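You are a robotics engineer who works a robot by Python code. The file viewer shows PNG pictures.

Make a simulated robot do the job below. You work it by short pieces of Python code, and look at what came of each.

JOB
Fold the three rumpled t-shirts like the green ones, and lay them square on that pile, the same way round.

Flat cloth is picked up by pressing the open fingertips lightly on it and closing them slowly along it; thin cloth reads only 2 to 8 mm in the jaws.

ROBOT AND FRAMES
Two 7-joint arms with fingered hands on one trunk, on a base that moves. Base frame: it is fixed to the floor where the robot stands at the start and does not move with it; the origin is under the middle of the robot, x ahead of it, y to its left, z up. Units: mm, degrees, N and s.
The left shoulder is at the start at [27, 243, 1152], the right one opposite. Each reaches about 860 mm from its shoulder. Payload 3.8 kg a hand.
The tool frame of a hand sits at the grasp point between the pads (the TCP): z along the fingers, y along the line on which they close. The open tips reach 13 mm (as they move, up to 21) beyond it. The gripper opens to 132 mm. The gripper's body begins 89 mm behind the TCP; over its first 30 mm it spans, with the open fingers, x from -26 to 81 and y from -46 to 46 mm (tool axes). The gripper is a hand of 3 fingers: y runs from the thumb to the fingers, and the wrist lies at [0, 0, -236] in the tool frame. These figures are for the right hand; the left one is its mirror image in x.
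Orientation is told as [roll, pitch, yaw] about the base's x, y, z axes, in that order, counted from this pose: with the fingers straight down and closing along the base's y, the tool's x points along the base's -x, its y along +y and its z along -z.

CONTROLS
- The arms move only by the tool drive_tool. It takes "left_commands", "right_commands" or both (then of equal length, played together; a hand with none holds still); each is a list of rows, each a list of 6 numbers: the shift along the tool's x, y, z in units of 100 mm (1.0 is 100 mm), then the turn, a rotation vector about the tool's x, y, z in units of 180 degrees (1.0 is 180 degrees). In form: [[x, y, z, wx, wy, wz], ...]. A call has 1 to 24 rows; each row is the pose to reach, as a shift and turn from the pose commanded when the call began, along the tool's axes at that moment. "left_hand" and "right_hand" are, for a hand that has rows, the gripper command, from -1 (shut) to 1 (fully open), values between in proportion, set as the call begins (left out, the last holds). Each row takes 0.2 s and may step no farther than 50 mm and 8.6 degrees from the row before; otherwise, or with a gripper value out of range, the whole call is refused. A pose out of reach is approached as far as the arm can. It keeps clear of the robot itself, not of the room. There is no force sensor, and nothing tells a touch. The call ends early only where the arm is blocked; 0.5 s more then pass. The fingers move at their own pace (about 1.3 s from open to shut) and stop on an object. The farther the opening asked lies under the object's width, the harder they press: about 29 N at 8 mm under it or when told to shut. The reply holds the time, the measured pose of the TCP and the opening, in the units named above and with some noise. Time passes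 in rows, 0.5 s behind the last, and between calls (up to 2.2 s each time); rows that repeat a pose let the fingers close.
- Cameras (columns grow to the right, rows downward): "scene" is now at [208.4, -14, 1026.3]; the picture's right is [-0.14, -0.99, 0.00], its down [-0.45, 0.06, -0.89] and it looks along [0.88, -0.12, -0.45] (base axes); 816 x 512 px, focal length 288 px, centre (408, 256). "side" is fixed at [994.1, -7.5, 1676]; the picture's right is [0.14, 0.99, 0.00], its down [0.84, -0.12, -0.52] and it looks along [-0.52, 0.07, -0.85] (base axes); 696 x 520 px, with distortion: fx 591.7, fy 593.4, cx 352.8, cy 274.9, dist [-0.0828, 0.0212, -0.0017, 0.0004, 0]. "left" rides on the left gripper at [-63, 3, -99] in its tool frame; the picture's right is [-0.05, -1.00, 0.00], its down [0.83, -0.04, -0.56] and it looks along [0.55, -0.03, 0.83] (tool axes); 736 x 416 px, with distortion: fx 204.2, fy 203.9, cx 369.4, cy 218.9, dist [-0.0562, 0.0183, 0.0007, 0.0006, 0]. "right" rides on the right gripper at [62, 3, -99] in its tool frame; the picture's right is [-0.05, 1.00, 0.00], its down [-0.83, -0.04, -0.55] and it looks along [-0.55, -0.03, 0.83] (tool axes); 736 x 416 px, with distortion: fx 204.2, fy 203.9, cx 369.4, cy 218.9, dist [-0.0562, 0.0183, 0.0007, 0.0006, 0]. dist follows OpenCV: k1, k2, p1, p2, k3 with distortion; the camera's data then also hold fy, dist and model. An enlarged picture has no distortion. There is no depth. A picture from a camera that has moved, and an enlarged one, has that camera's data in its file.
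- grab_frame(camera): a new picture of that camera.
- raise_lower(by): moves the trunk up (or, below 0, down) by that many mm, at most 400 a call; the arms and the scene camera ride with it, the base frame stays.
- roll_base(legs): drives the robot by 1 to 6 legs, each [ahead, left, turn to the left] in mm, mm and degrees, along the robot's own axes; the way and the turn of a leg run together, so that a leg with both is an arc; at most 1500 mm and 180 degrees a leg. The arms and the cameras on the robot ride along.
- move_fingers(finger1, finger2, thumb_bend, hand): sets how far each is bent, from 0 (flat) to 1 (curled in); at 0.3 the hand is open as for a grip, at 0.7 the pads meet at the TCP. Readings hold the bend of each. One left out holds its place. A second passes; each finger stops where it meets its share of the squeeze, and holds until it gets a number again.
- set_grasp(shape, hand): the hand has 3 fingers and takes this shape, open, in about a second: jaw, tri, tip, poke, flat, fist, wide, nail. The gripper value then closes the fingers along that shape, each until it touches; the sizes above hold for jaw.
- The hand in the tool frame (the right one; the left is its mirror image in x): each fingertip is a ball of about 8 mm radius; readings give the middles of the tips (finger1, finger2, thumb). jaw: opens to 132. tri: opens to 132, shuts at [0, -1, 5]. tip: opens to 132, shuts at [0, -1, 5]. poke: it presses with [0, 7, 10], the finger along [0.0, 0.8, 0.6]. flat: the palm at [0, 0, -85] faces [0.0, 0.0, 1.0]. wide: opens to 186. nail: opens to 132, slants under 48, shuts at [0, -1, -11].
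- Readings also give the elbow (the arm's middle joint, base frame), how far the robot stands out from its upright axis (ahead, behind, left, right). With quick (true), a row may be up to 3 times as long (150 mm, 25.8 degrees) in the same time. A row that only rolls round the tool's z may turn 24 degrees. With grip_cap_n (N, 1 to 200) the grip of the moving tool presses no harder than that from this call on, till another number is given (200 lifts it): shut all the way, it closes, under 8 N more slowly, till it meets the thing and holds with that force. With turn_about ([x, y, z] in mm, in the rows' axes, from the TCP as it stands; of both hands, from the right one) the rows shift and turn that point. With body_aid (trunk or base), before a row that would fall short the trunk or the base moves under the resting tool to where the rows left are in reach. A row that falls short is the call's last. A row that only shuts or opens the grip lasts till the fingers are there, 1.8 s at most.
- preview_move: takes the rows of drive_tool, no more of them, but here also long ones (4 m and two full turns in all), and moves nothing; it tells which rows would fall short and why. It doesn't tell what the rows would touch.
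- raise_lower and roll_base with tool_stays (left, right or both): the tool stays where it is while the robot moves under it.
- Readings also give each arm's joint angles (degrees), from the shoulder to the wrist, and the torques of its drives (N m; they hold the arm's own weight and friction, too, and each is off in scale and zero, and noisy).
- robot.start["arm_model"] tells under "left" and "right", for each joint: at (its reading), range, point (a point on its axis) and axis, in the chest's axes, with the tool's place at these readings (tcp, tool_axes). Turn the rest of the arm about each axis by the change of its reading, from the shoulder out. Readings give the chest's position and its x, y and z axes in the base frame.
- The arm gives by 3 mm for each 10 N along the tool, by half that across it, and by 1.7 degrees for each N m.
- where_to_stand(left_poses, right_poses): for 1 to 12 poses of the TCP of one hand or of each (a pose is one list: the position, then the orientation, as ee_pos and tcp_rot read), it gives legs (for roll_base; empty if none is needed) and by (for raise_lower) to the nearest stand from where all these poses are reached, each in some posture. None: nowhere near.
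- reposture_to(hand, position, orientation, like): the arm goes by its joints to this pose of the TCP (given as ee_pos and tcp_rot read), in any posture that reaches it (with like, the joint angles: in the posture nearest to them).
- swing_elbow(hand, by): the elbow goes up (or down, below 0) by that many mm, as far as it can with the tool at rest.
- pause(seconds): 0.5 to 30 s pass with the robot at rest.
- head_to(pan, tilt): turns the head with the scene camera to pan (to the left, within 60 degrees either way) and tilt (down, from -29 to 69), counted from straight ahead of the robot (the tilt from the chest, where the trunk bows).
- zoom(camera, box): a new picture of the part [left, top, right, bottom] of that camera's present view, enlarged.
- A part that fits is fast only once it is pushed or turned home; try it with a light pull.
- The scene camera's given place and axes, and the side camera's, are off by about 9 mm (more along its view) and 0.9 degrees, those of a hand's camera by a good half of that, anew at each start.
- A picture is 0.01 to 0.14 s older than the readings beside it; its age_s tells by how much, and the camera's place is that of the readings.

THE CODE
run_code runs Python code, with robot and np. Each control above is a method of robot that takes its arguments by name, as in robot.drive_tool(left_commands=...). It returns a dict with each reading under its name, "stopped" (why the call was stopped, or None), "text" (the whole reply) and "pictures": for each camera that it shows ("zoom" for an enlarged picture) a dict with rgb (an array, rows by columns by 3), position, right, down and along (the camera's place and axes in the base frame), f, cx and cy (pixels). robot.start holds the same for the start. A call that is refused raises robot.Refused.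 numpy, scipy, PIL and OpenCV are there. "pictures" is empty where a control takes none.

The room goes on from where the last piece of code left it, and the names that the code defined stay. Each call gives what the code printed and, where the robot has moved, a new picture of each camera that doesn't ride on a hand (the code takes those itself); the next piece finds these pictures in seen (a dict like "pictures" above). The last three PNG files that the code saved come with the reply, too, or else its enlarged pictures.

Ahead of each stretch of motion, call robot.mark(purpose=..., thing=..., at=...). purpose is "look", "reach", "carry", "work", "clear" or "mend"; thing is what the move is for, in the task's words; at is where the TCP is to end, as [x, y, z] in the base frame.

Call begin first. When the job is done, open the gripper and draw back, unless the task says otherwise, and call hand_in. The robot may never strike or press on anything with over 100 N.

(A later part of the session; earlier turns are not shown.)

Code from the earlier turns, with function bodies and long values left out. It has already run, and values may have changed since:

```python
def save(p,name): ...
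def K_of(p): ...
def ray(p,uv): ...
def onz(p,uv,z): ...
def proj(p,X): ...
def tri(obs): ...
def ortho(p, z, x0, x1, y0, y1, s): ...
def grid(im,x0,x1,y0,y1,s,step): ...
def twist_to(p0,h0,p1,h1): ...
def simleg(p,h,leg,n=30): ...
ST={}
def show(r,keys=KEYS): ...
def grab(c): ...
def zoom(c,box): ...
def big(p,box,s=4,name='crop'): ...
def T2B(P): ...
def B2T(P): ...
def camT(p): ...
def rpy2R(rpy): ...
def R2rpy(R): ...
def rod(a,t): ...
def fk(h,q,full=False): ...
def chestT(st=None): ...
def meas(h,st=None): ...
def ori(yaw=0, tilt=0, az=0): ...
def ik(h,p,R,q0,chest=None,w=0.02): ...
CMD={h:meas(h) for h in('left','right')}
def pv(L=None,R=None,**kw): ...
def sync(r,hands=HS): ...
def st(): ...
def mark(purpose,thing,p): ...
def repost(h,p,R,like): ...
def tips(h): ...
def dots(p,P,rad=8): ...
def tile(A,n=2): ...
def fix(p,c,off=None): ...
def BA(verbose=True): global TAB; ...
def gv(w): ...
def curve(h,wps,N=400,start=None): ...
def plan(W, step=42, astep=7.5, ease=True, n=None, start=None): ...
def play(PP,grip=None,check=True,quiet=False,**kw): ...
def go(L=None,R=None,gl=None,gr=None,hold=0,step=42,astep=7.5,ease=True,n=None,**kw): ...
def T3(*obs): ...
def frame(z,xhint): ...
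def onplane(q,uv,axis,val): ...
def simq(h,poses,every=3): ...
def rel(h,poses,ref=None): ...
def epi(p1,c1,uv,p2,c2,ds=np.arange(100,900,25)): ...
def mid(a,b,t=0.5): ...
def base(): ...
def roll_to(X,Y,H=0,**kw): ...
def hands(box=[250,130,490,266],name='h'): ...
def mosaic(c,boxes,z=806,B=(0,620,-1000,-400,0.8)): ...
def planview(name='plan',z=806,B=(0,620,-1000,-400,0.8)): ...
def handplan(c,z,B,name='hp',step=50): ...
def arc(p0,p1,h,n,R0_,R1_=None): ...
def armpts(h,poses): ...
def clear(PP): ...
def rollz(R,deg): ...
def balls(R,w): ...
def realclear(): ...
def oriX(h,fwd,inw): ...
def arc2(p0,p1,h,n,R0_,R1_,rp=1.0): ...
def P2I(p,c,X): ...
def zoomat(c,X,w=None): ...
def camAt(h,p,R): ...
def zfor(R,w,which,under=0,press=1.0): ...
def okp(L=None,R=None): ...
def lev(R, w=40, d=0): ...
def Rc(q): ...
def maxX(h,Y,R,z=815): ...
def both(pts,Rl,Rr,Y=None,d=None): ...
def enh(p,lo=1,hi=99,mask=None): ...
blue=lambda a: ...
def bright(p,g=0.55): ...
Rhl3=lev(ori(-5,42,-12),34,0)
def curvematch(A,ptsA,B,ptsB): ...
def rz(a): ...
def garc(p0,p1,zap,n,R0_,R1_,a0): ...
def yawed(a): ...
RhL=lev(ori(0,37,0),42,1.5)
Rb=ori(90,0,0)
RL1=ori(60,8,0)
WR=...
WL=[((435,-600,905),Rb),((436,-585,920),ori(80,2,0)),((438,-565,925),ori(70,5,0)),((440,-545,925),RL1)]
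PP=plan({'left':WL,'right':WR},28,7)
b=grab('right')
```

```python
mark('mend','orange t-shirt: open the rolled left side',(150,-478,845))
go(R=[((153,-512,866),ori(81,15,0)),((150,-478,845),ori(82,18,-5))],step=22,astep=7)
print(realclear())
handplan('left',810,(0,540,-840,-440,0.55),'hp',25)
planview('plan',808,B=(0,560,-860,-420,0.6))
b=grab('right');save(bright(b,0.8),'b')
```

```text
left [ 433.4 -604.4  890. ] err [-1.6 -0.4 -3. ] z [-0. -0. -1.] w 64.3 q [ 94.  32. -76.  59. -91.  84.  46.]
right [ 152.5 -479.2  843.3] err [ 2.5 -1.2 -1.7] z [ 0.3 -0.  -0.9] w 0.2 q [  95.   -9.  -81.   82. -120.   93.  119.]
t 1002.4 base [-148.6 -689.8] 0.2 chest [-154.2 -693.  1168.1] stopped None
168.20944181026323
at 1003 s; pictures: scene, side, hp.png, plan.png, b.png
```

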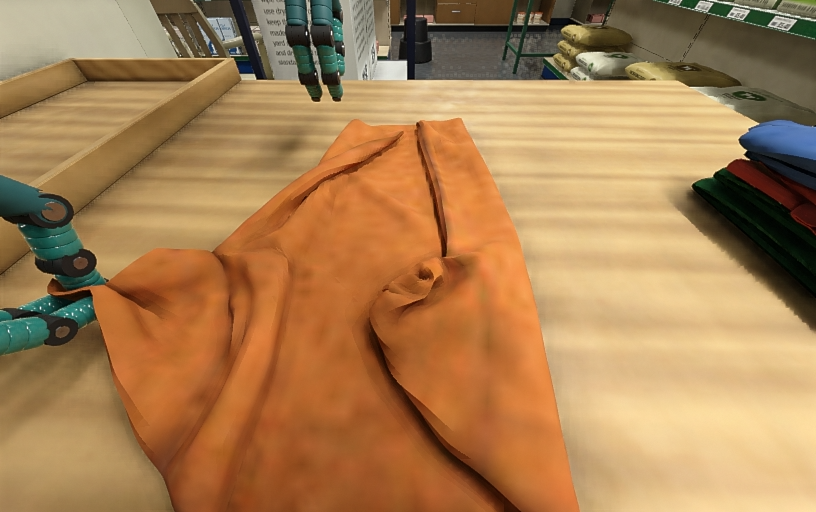

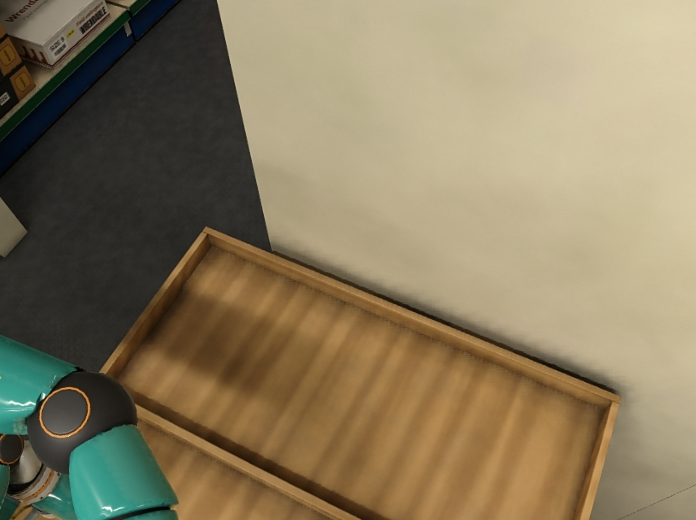

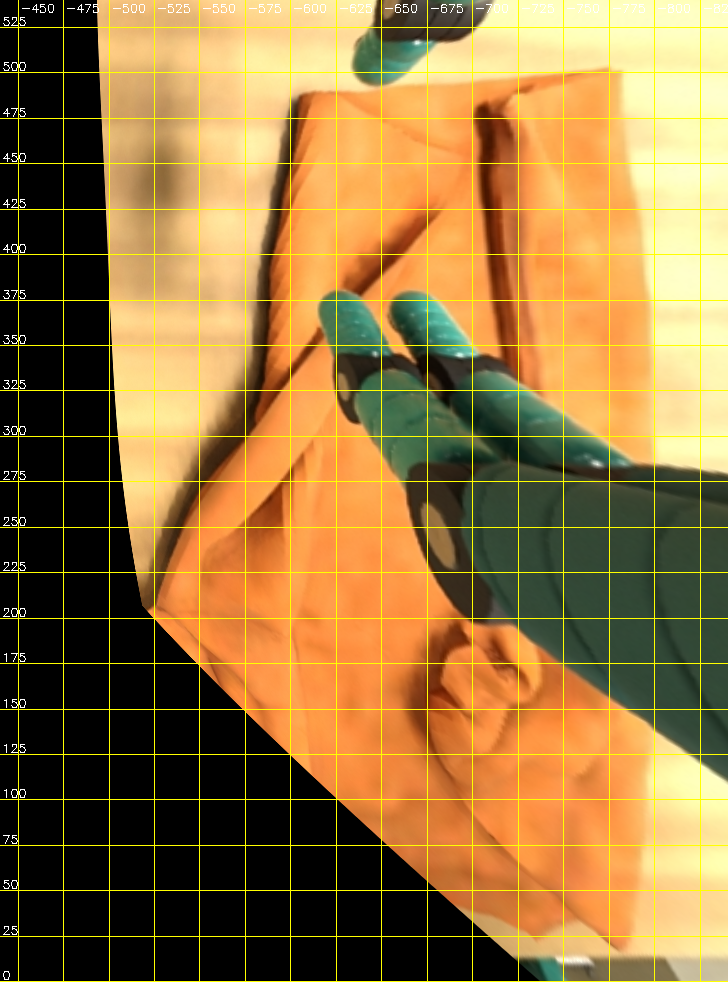

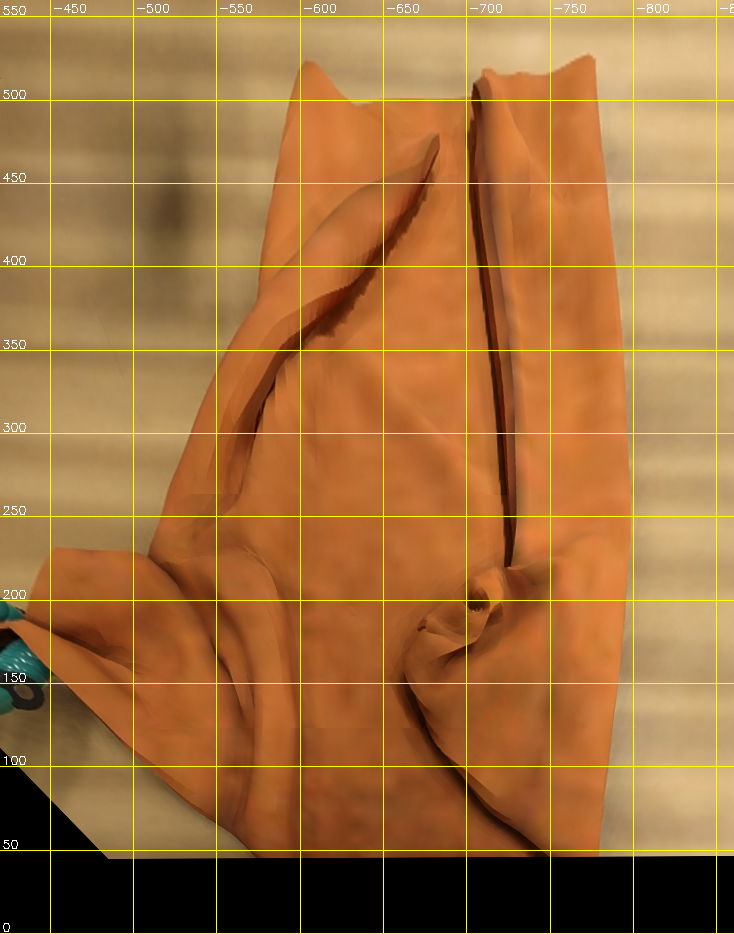

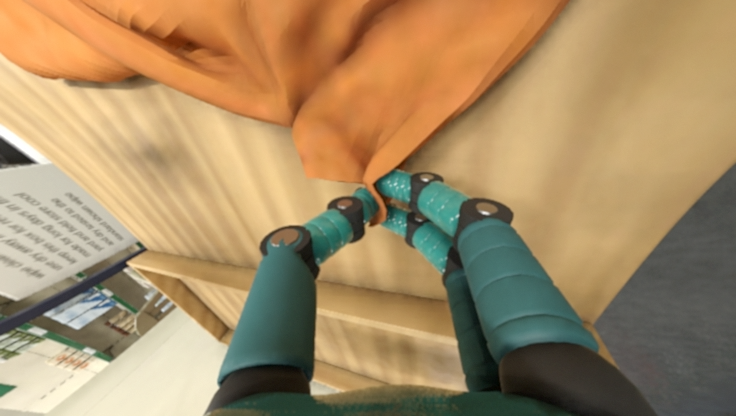

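```python
mark('mend','orange t-shirt: open the rolled left side',(128,-452,838))
go(R=[((128,-452,838),ori(78,20,-10))],n=4)
print(realclear())
PL=zoomat('left',(440,-660,815),w=260);save(bright(PL,0.9),'a')
planview('plan',810,B=(0,560,-860,-400,0.6))
PS=zoomat('scene',(430,-660,815),w=170);save(bright(PS,0.9),'b')
```

```text
left [ 433.4 -604.2  890. ] err [-1.6 -0.2 -3. ] z [ 0.  0. -1.] w 64.3 q [ 94.  32. -76.  59. -91.  84.  46.]
right [ 130.6 -454.   835.4] err [ 2.6 -2.  -2.6] z [ 0.3 -0.1 -0.9] w 0.2 q [  96.  -16.  -82.   74. -121.   94.  123.]
t 1003.8 base [-148.6 -689.8] 0.2 chest [-154.3 -692.8 1168.1] stopped None
186.77035339265126
at 1004 s; pictures: scene, side, a.png, plan.png, b.png
```

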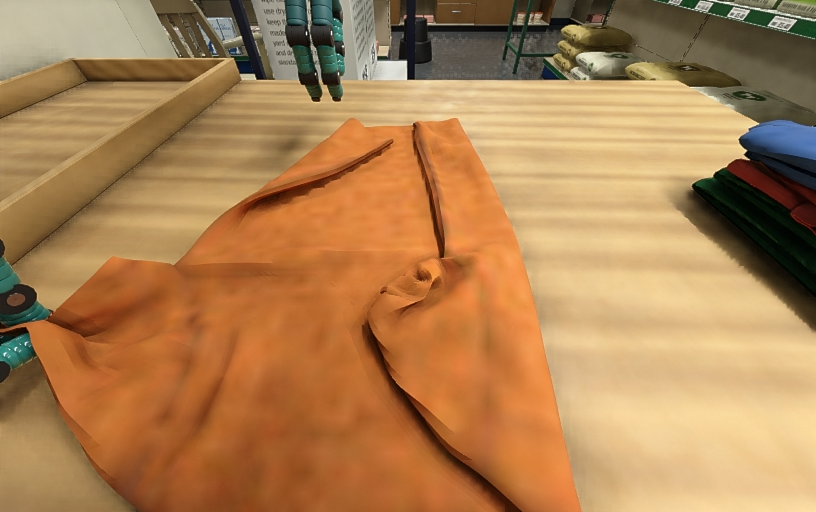

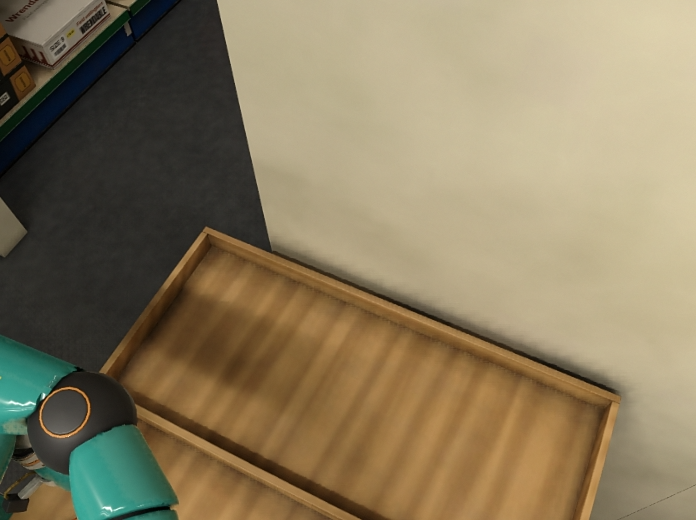

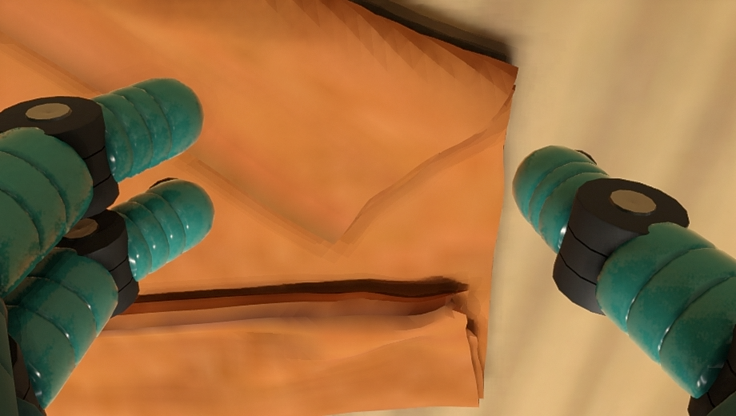

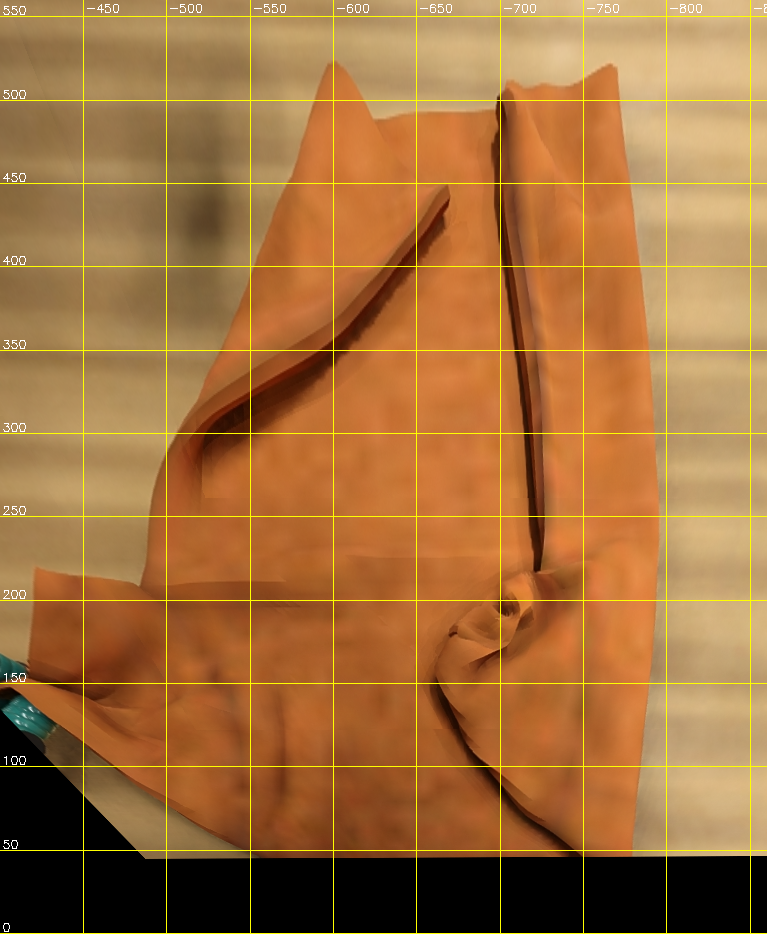

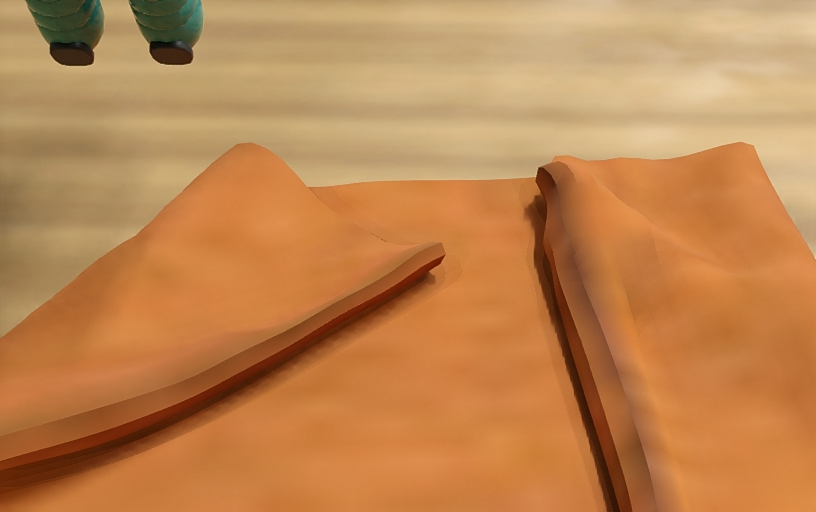

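```python
print('corner',T3((PL,'left',(335,243)),(PS,'scene',(442,245))))
for uv in [(335,243),(260,203),(190,160),(370,200),(430,160),(515,85),(485,250),(450,312)]:
    print(uv,[np.round(onz(fix(PL,'left'),uv,z)).tolist() for z in (808,815,822)])
print(RhL, Rhl3) if 'RhL' in globals() else None
```

```text
corner (array([ 427.9, -671.2,  820.2]), [3.4, 4.7])
(335, 243) [[428.0, -682.0, 808.0], [428.0, -677.0, 815.0], [428.0, -671.0, 822.0]]
(260, 203) [[399.0, -664.0, 808.0], [400.0, -660.0, 815.0], [401.0, -655.0, 822.0]]
(190, 160) [[374.0, -647.0, 808.0], [376.0, -643.0, 815.0], [379.0, -639.0, 822.0]]
(370, 200) [[441.0, -661.0, 808.0], [441.0, -656.0, 815.0], [440.0, -652.0, 822.0]]
(430, 160) [[462.0, -642.0, 808.0], [461.0, -639.0, 815.0], [459.0, -635.0, 822.0]]
(515, 85) [[487.0, -613.0, 808.0], [485.0, -610.0, 815.0], [483.0, -608.0, 822.0]]
(485, 250) [[489.0, -682.0, 808.0], [487.0, -677.0, 815.0], [484.0, -672.0, 822.0]]
(450, 312) [[479.0, -717.0, 808.0], [478.0, -710.0, 815.0], [476.0, -704.0, 822.0]]
[[-0.8  0.2  0.6]
 [ 0.3  1.   0. ]
 [-0.6  0.2 -0.8]] [[-0.7  0.4  0.7]
 [ 0.4  0.9 -0.1]
 [-0.6  0.2 -0.7]]
at 1004 s; pictures: none, as the robot has not moved
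```

```python
w=42
Rh=ori(-33,0,0)
th=np.array([407.5,-675,815.0]);ph=th-balls(Rh,w)[2]
print(ph,ph+balls(Rh,w))
mark('reach','orange t-shirt: left hem corner',ph)
go(L=[((428,-630,880),ori(30,0,0)),(ph+[0,0,28],ori(-30,0,0)),(ph+[0,0,14],Rh)],gl=w,astep=8.3)
print(tips('left'),realclear())
PL=zoomat('left',(425,-655,815),w=260);save(bright(PL,0.9),'a')
handplan('left',818,(340,520,-760,-560,0.3),'hp',20)
```

```text
[ 423.8 -649.8  819. ] [[ 429.6 -619.   814. ]
 [ 449.7 -632.1  814. ]
 [ 407.5 -675.   815. ]]
left [ 425.2 -650.3  832.9] err [ 1.3 -0.4 -0.1] z [ 0.  0. -1.] w 41.6 q [ 92.  23. -79.  52. -93.  79. -75.]
right [ 130.4 -453.8  835.5] err [ 2.4 -1.8 -2.5] z [ 0.3 -0.1 -0.9] w 0.2 q [  96.  -16.  -82.   74. -121.   94.  123.]
t 1007.6 base [-148.6 -689.8] 0.2 chest [-154.1 -692.9 1168.1] stopped None
[[ 450.7 -632.2  827.6]
 [ 431.1 -619.5  827.6]
 [ 408.3 -675.4  828.5]] 161.07266265792555
at 1008 s; pictures: scene, side, a.png, hp.png
```

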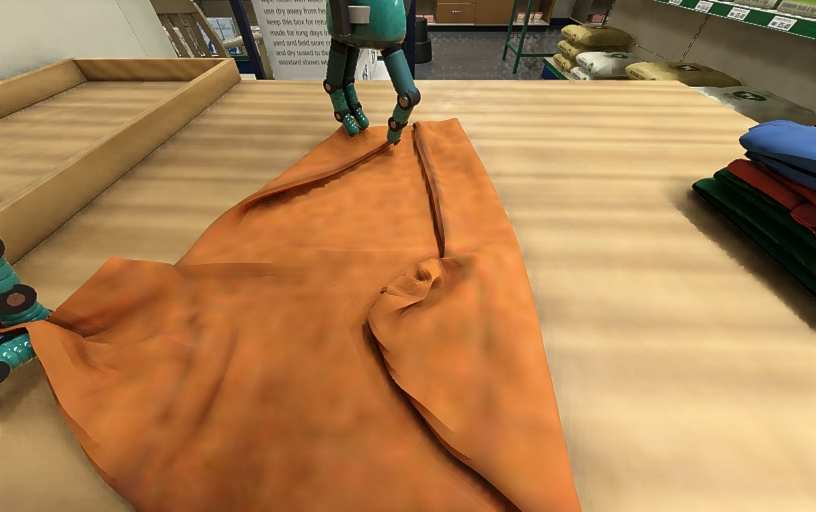

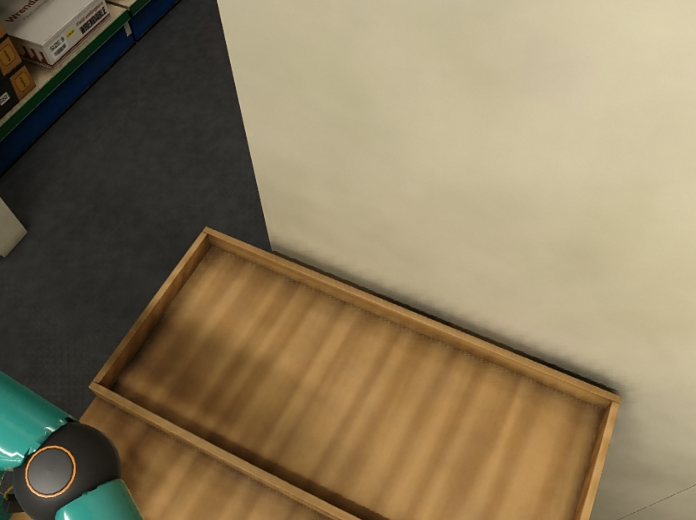

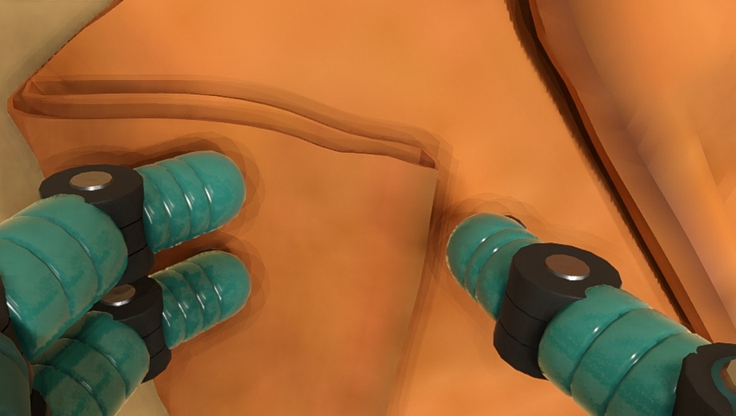

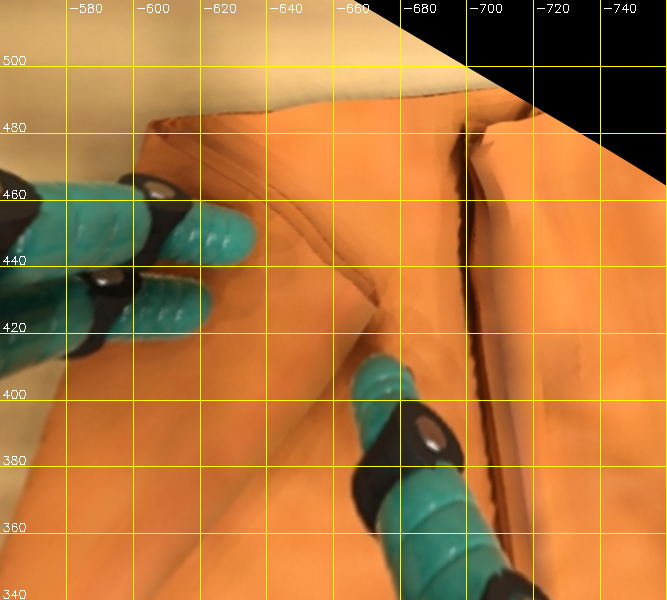

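```python
u=np.array([0.545,0.839,0])
go(L=[(ph+[0,0,0.3],Rh)],n=2,quiet=True);print(tips('left'))
go(L=[(ph+9*u+[0,0,0.3],Rh)],gl=0,n=4,hold=3,grip_cap_n=7,quiet=True);print(tips('left'),ST['left_grip_width'])
a=zoomat('left',(425,-650,815),w=260);save(bright(a,0.9),'a')
mark('work','orange t-shirt: fold the left side in',(476,-666,828))
go(L=[((436,-638,842),ori(-28,0,0))],n=3,grip_cap_n=12)
b=zoomat('left',(432,-645,835),w=360);save(bright(b,0.9),'b')
c=zoomat('scene',(430,-650,825),w=170);save(bright(c,0.9),'c')
```

```text
[[ 450.2 -631.5  812.7]
 [ 430.5 -618.8  812.7]
 [ 407.7 -674.7  813.6]]
[[ 444.2 -639.9  814.4]
 [ 424.  -628.1  812.5]
 [ 424.5 -648.8  815.1]] 0.2
left [ 437.1 -638.1  842.2] err [ 1.1 -0.1  0.2] z [-0.  0. -1.] w 0.2 q [ 92.  24. -79.  50. -92.  80. -73.]
right [ 130.5 -453.9  835.6] err [ 2.5 -1.9 -2.4] z [ 0.3 -0.1 -0.9] w 0.2 q [  96.  -16.  -82.   74. -121.   94.  123.]
t 1012.2 base [-148.6 -689.8] 0.2 chest [-154.2 -692.9 1168.1] stopped None
at 1012 s; pictures: scene, side, a.png, b.png, c.png
```

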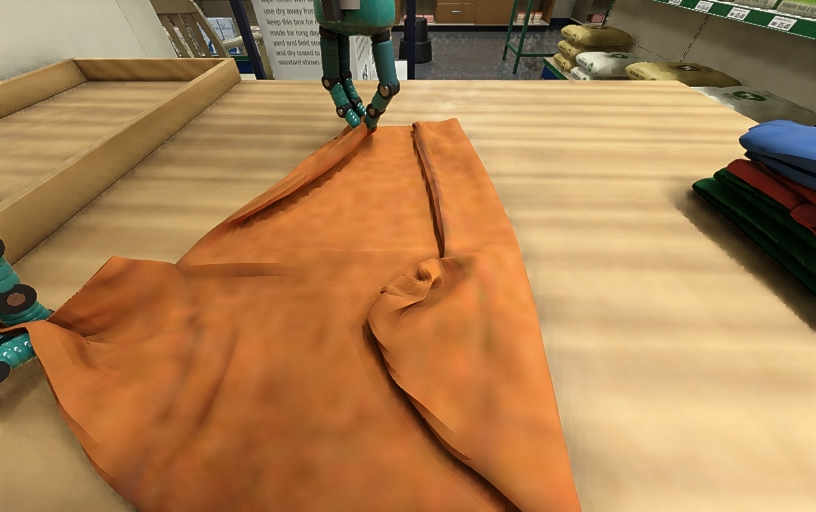

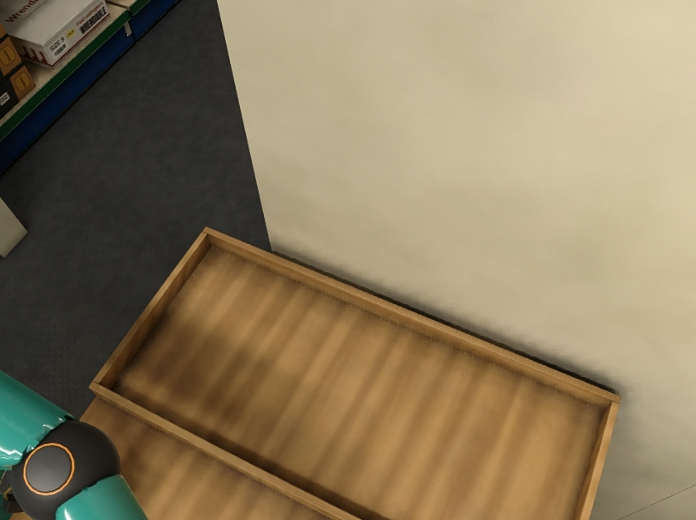

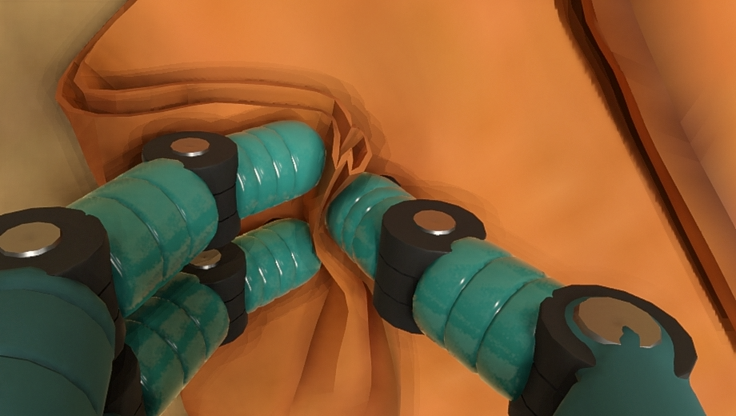

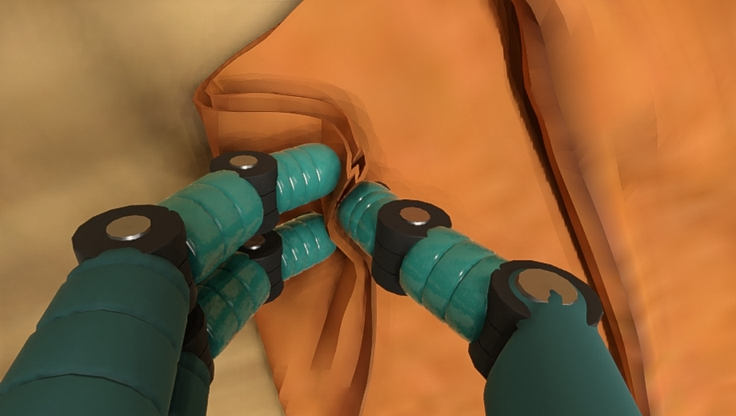

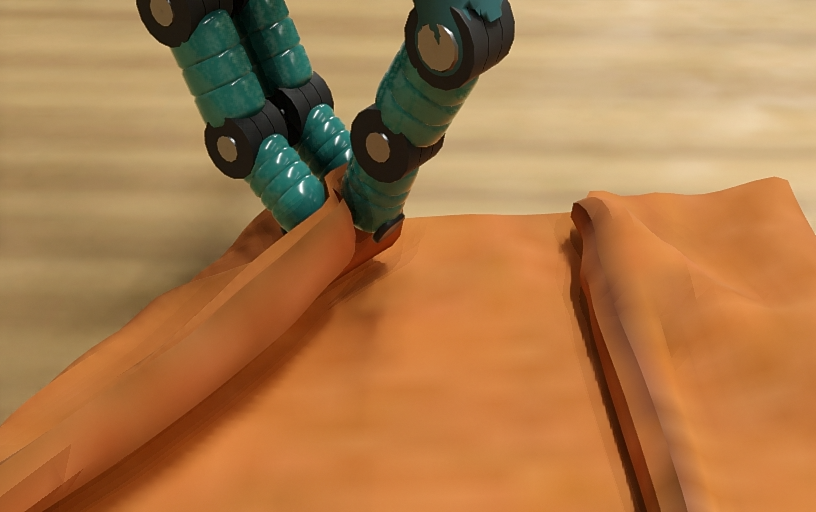

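```python
WR=[((128,-490,874),ori(72,15,5)),((128,-560,900),ori(60,10,40)),((129,-640,896),ori(42,16,85)),((130,-695,869),ori(25,28,85)),((130,-722,842),ori(15,35,82))]
WL=[((452,-606,852),ori(-18,0,0)),((465,-578,847),ori(-5,4,-20)),((467,-602,848),ori(0,4,0)),((467,-627,839),ori(0,5,40)),((467,-641,825),ori(0,6,50))]
PP=plan({'left':WL,'right':WR},24,6.5)
clear(PP);simq('right',PP['right']);simq('left',PP['left'])
t=robot.preview_move(left_commands=rel('left',PP['left']),right_commands=rel('right',PP['right']))['text'];print(t[:400])
```

```text
arm axis distance [162, 159, 157, 167, 185, 209, 226, 243, 257, 272, 287, 299, 311, 323, 329]
r 0 [  95.  -14.  -80.   78. -121.   95.  125.] 0
r 3 [  90.    0.  -72.   99. -118.   99.  136.] 0
r 6 [  79.   14.  -65.  116. -116.  100.  146.] 0
r 9 [  64.   27.  -55.  129. -117.   97.  152.] 0
r 12 [  44.   38.  -46.  137. -123.   87.  152.] 0
r 14 [  33.   43.  -42.  138. -126.   77.  150.] 0
l 0 [ 92.  25. -78.  50. -92.  80. -72.] 0
l 3 [ 91.  29. -78.  50. -92.  79. -63.] 0
l 6 [ 91.  31. -78.  52. -93.  76. -53.] 0
l 9 [ 92.  26. -79.  48. -94.  77. -49.] 0
l 12 [ 93.  19. -80.  40. -95.  78. -49.] 0
l 14 [ 93.  15. -81.  35. -96.  78. -50.] 0
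every row is in reach
left fingertips at the last pose, as now bent (base frame): [[1143.0, -131.0, 820.0], [1130.0, -150.0, 817.0], [1150.0, -149.0, 818.0]]
right fingertips at the last pose, as now bent (base frame): [[1013.0, -478.0, 837.0], [1023.0, -456.0, 841.0], [1030.0, -470.0, 833.0]]
at 1012 s; pictures: scene, side
```

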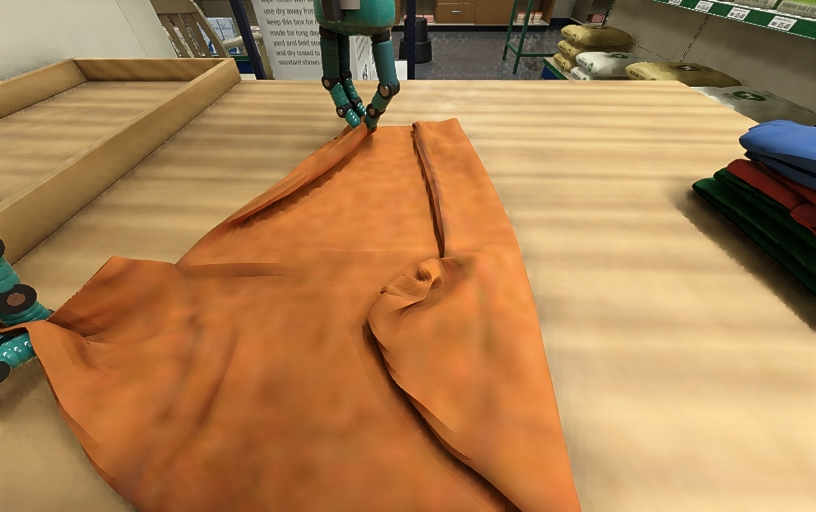

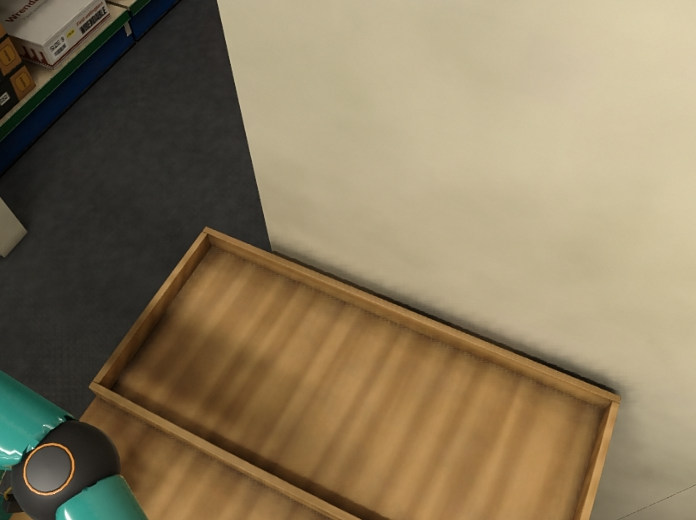

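```python
mark('work','orange t-shirt: fold the left side in',(130,-722,842))
go(L=WL[:4],R=WR[:4],step=22,astep=6)
planview('plan',810,B=(0,560,-860,-480,0.6))
handplan('left',810,(0,540,-840,-500,0.55),'hp',25)
```

```text
left [ 468.  -626.7  837.8] err [ 1.   0.3 -1.2] z [ 0.1  0.1 -1. ] w 0.2 q [ 98.  20. -92.  40. -83.  74. -50.]
right [ 129.6 -695.3  867.3] err [-0.4 -0.3 -1.7] z [ 0.1  0.5 -0.9] w 0.2 q [  54.   43.  -55.  137. -121.   80.  157.]
t 1016.3 base [-148.6 -689.8] 0.2 chest [-154.  -692.8 1168. ] stopped None
at 1016 s; pictures: scene, side, plan.png, hp.png
```

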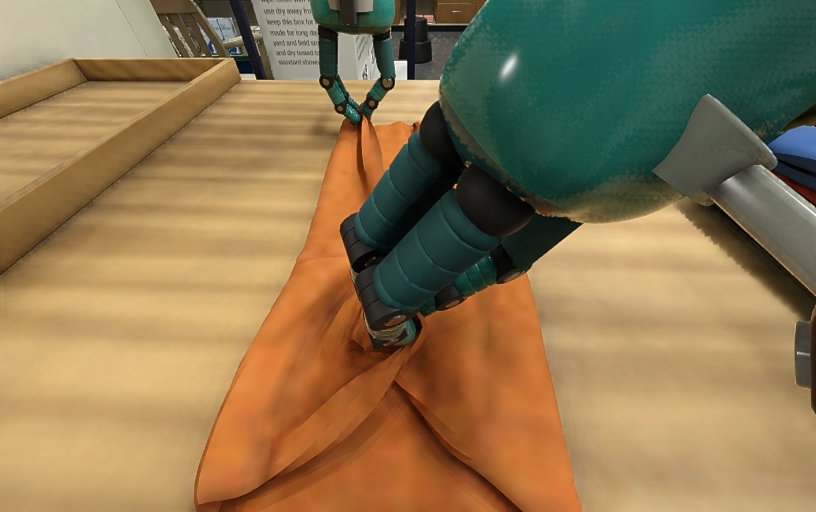

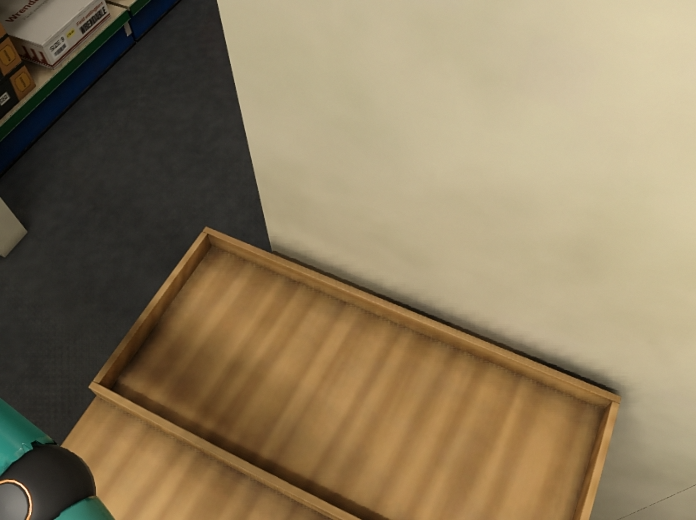

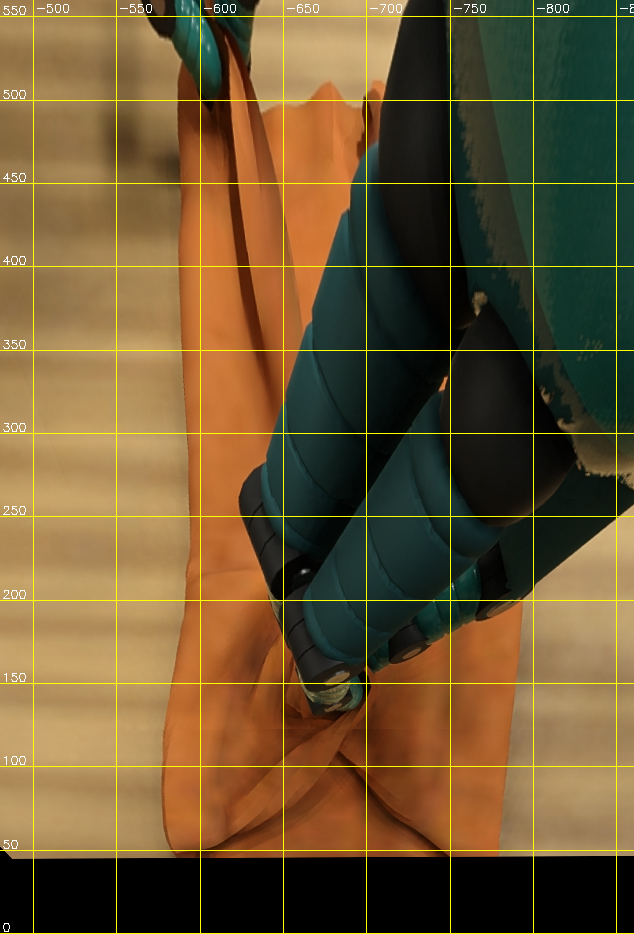

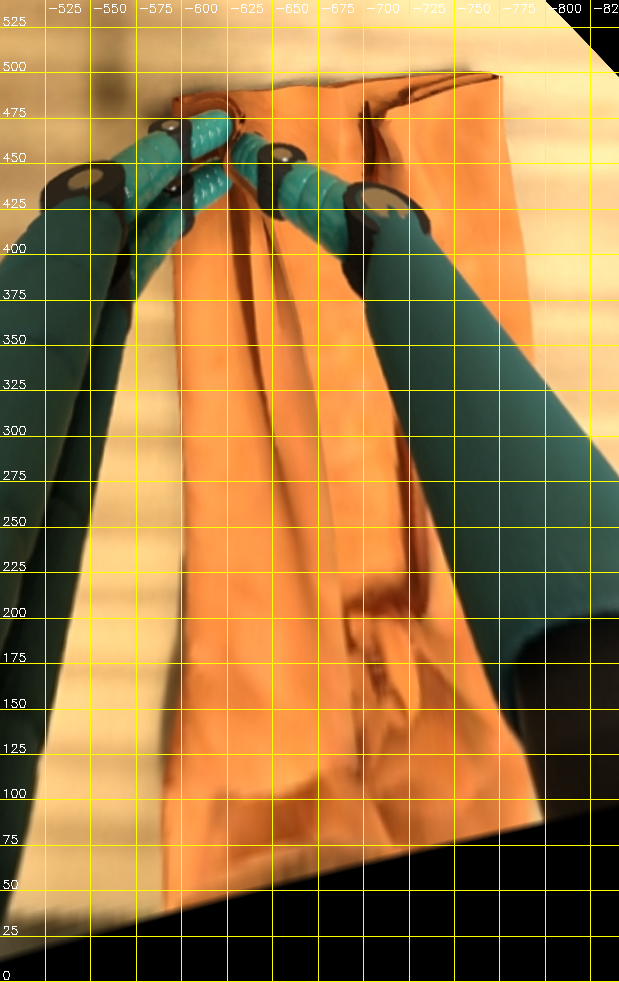

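```python
go(L=[((467,-636,824),ori(0,6,50))],R=[((134,-716,840),ori(17,34,84))],n=4)
planview('plan',810,B=(0,560,-860,-480,0.6))
handplan('left',810,(0,540,-840,-500,0.55),'hp',25)
b=zoomat('right',(140,-700,830),w=420);save(bright(b,0.9),'b')
```

```text
left [ 467.1 -636.4  822.1] err [ 0.1 -0.4 -1.9] z [ 0.1  0.1 -1. ] w 0.2 q [ 96.  15. -93.  33. -83.  74. -52.]
right [ 134.7 -717.3  838.8] err [ 0.7 -1.3 -1.2] z [ 0.1  0.6 -0.8] w 0.2 q [  42.   49.  -52.  136. -124.   70.  154.]
t 1017.8 base [-148.6 -689.8] 0.2 chest [-154.1 -692.9 1168. ] stopped None
at 1018 s; pictures: scene, side, plan.png, hp.png, b.png
```

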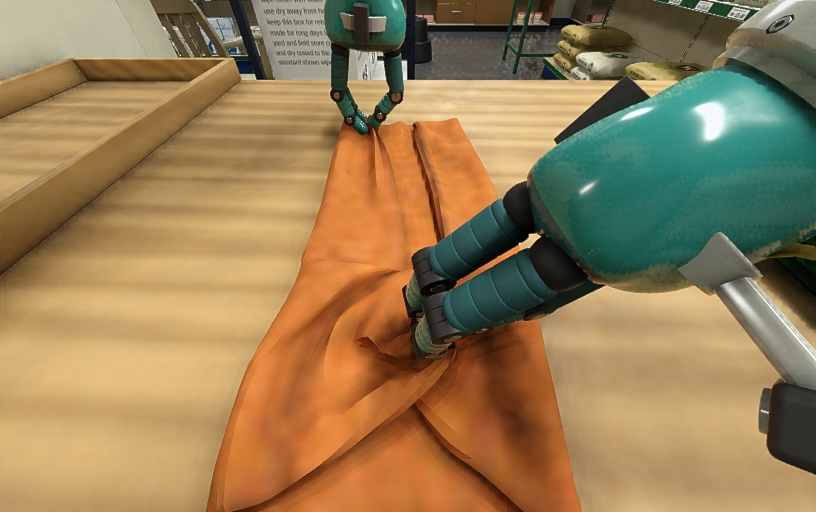

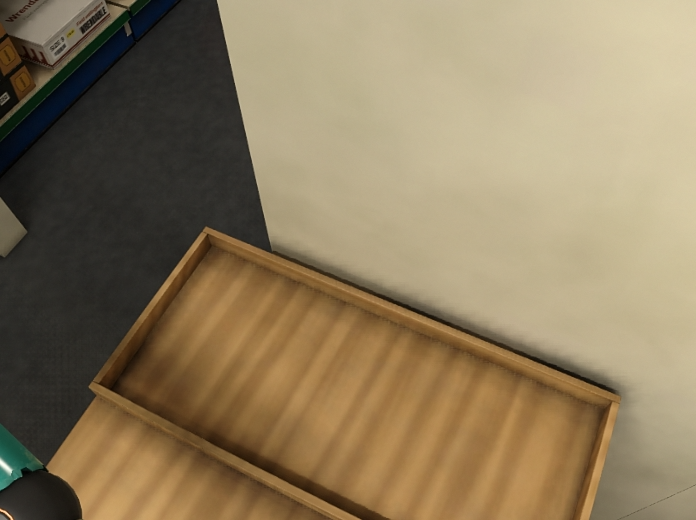

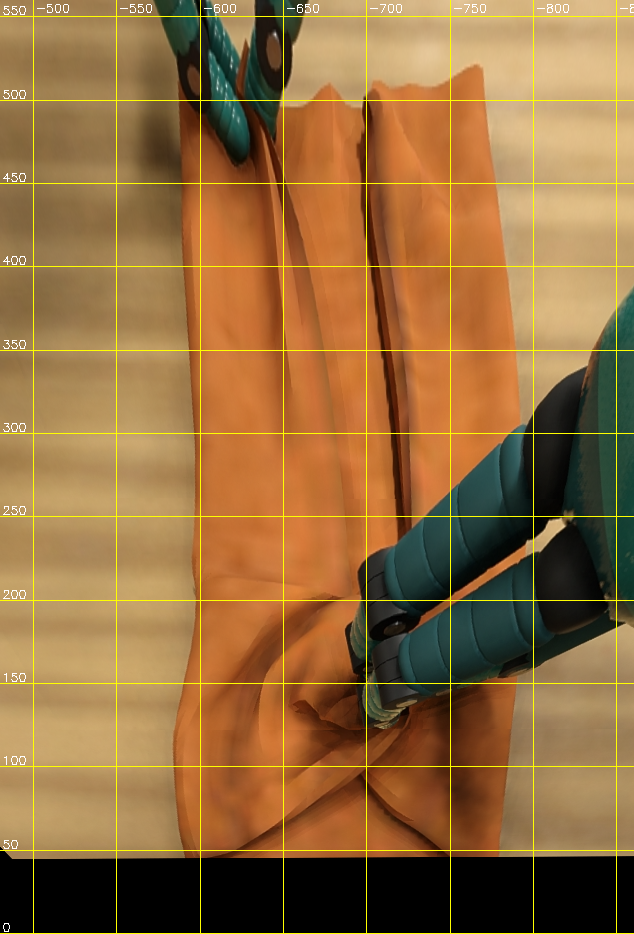

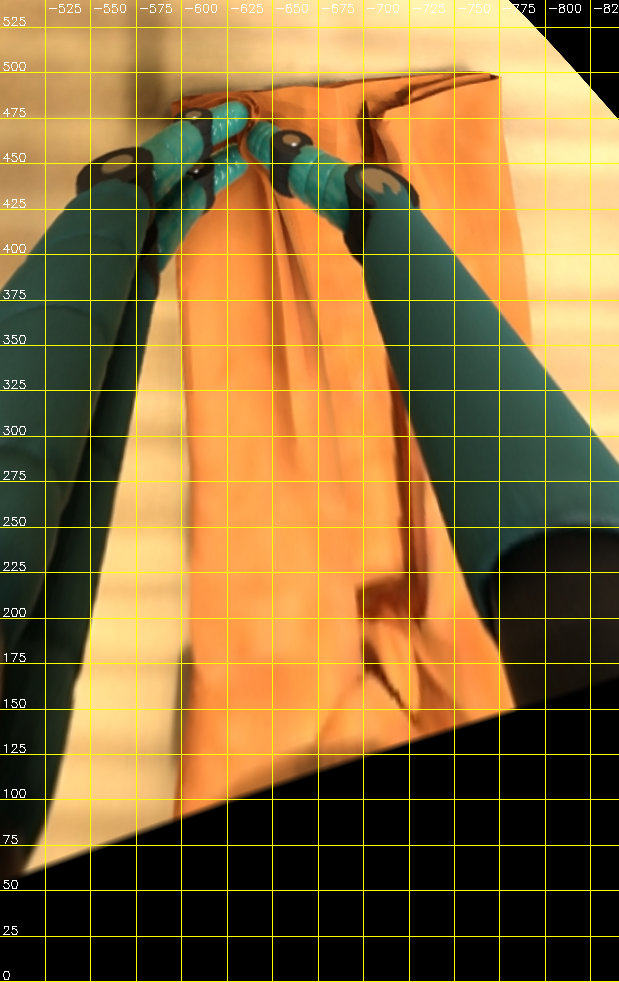

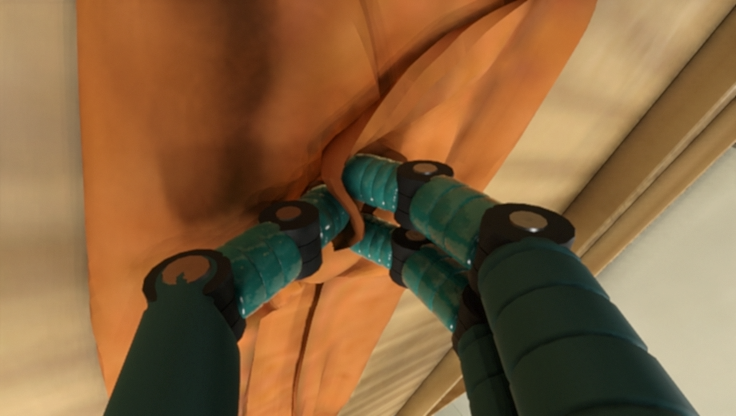

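```python
mark('clear','orange t-shirt',(150,-775,900))
Rl_=CMD['left'][1];Rr_=CMD['right'][1]
go(L=[((467,-641,827),Rl_)],R=[((134,-723,845),Rr_)],gl=20,gr=26,n=3,quiet=True)
go(L=[((467,-650,838),Rl_),((466,-650,860),Rl_),((462,-635,885),ori(15,3,50))],R=[((138,-742,848),Rr_),((146,-765,862),ori(20,30,84)),((175,-785,900),ori(32,22,84))],step=25,astep=7)
planview('plan',812,B=(0,560,-860,-480,0.6))
handplan('left',812,(0,540,-840,-500,0.55),'hp',25)
b=zoomat('scene',(140,-690,825),w=420);save(bright(b,0.9),'b')
```

```text
left [ 462.5 -634.5  883.7] err [ 0.5  0.5 -1.3] z [ 0.  0. -1.] w 20.9 q [101.  21. -91.  42. -80.  78. -34.]
right [ 174.7 -785.1  899.3] err [-0.3 -0.1 -0.7] z [ 0.   0.4 -0.9] w 27.5 q [  57.   59.  -47.  135. -104.   80.  139.]
t 1020.7 base [-148.6 -689.8] 0.1 chest [-154.1 -692.9 1168.1] stopped None
at 1021 s; pictures: scene, side, plan.png, hp.png, b.png
```

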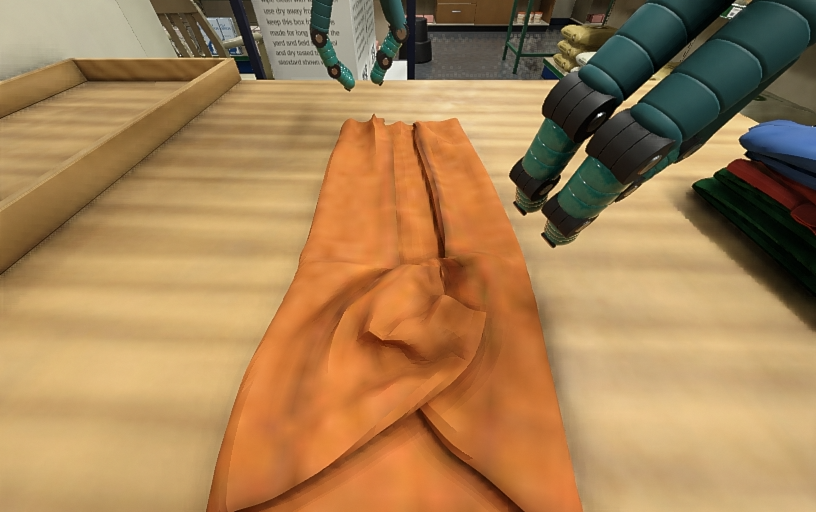

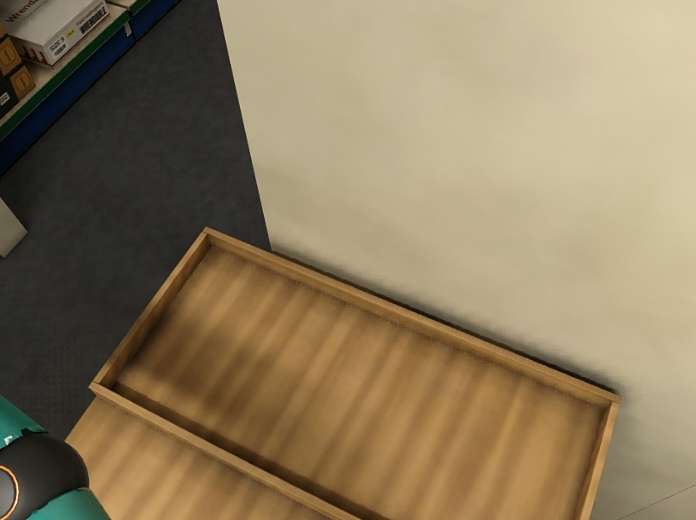

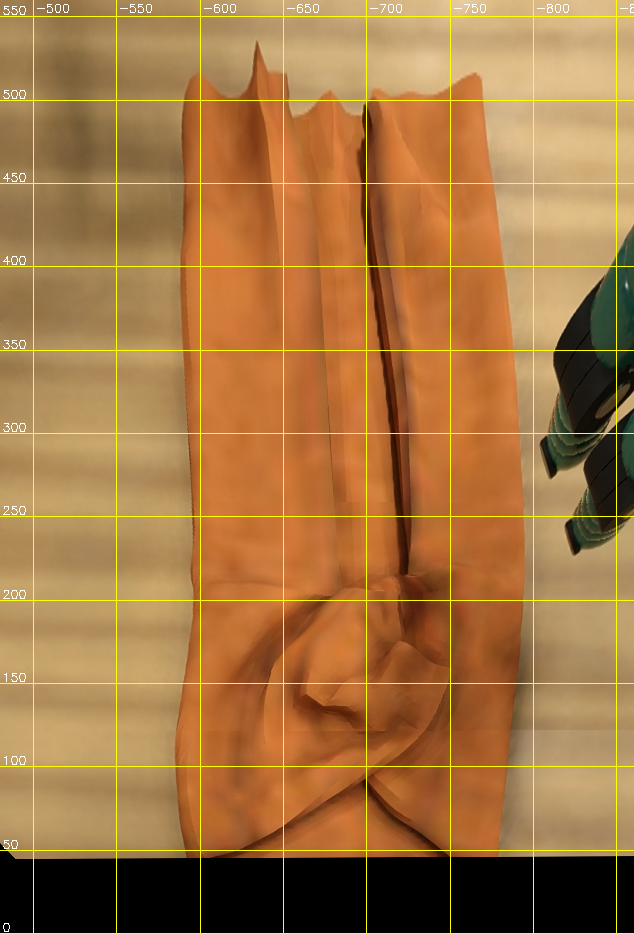

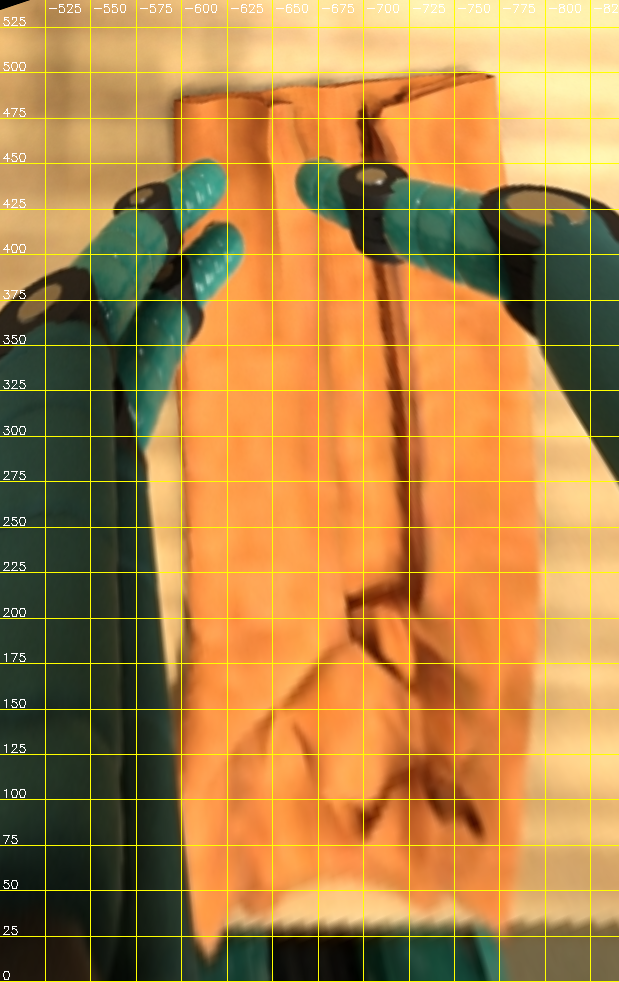

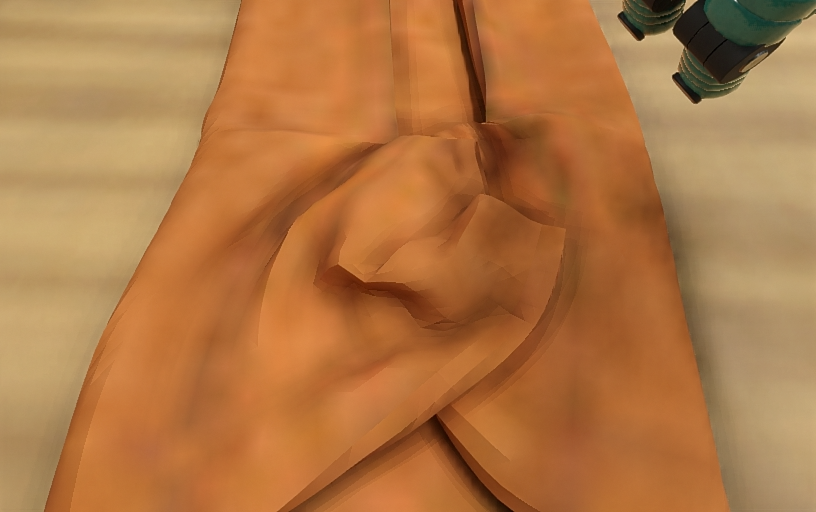

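```python
handplan('left',810,(400,540,-820,-560,0.3),'hp',20)
RXl=oriX('left',1,7);RXr=oriX('right',1,7)
print(balls(RXl,38),balls(RXr,38))
pv(L=[((467,-616,840),RXl),((467,-616,815),RXl)],R=[((480,-752,840),RXr),((480,-752,815),RXr)])
a=zoomat('right',(140,-700,830),w=330);save(bright(a,0.9),'a');PR=a
PS=b
```

```text
[[-26.9 -12.5  -4. ]
 [-26.9  11.3  -6.9]
 [ 28.1  -0.5  -3.5]] [[-26.9 -11.3  -6.9]
 [-26.9  12.5  -4. ]
 [ 28.1   0.5  -3.5]]
every row is in reach
at 1021 s; pictures: scene, side, hp.png, a.png
```

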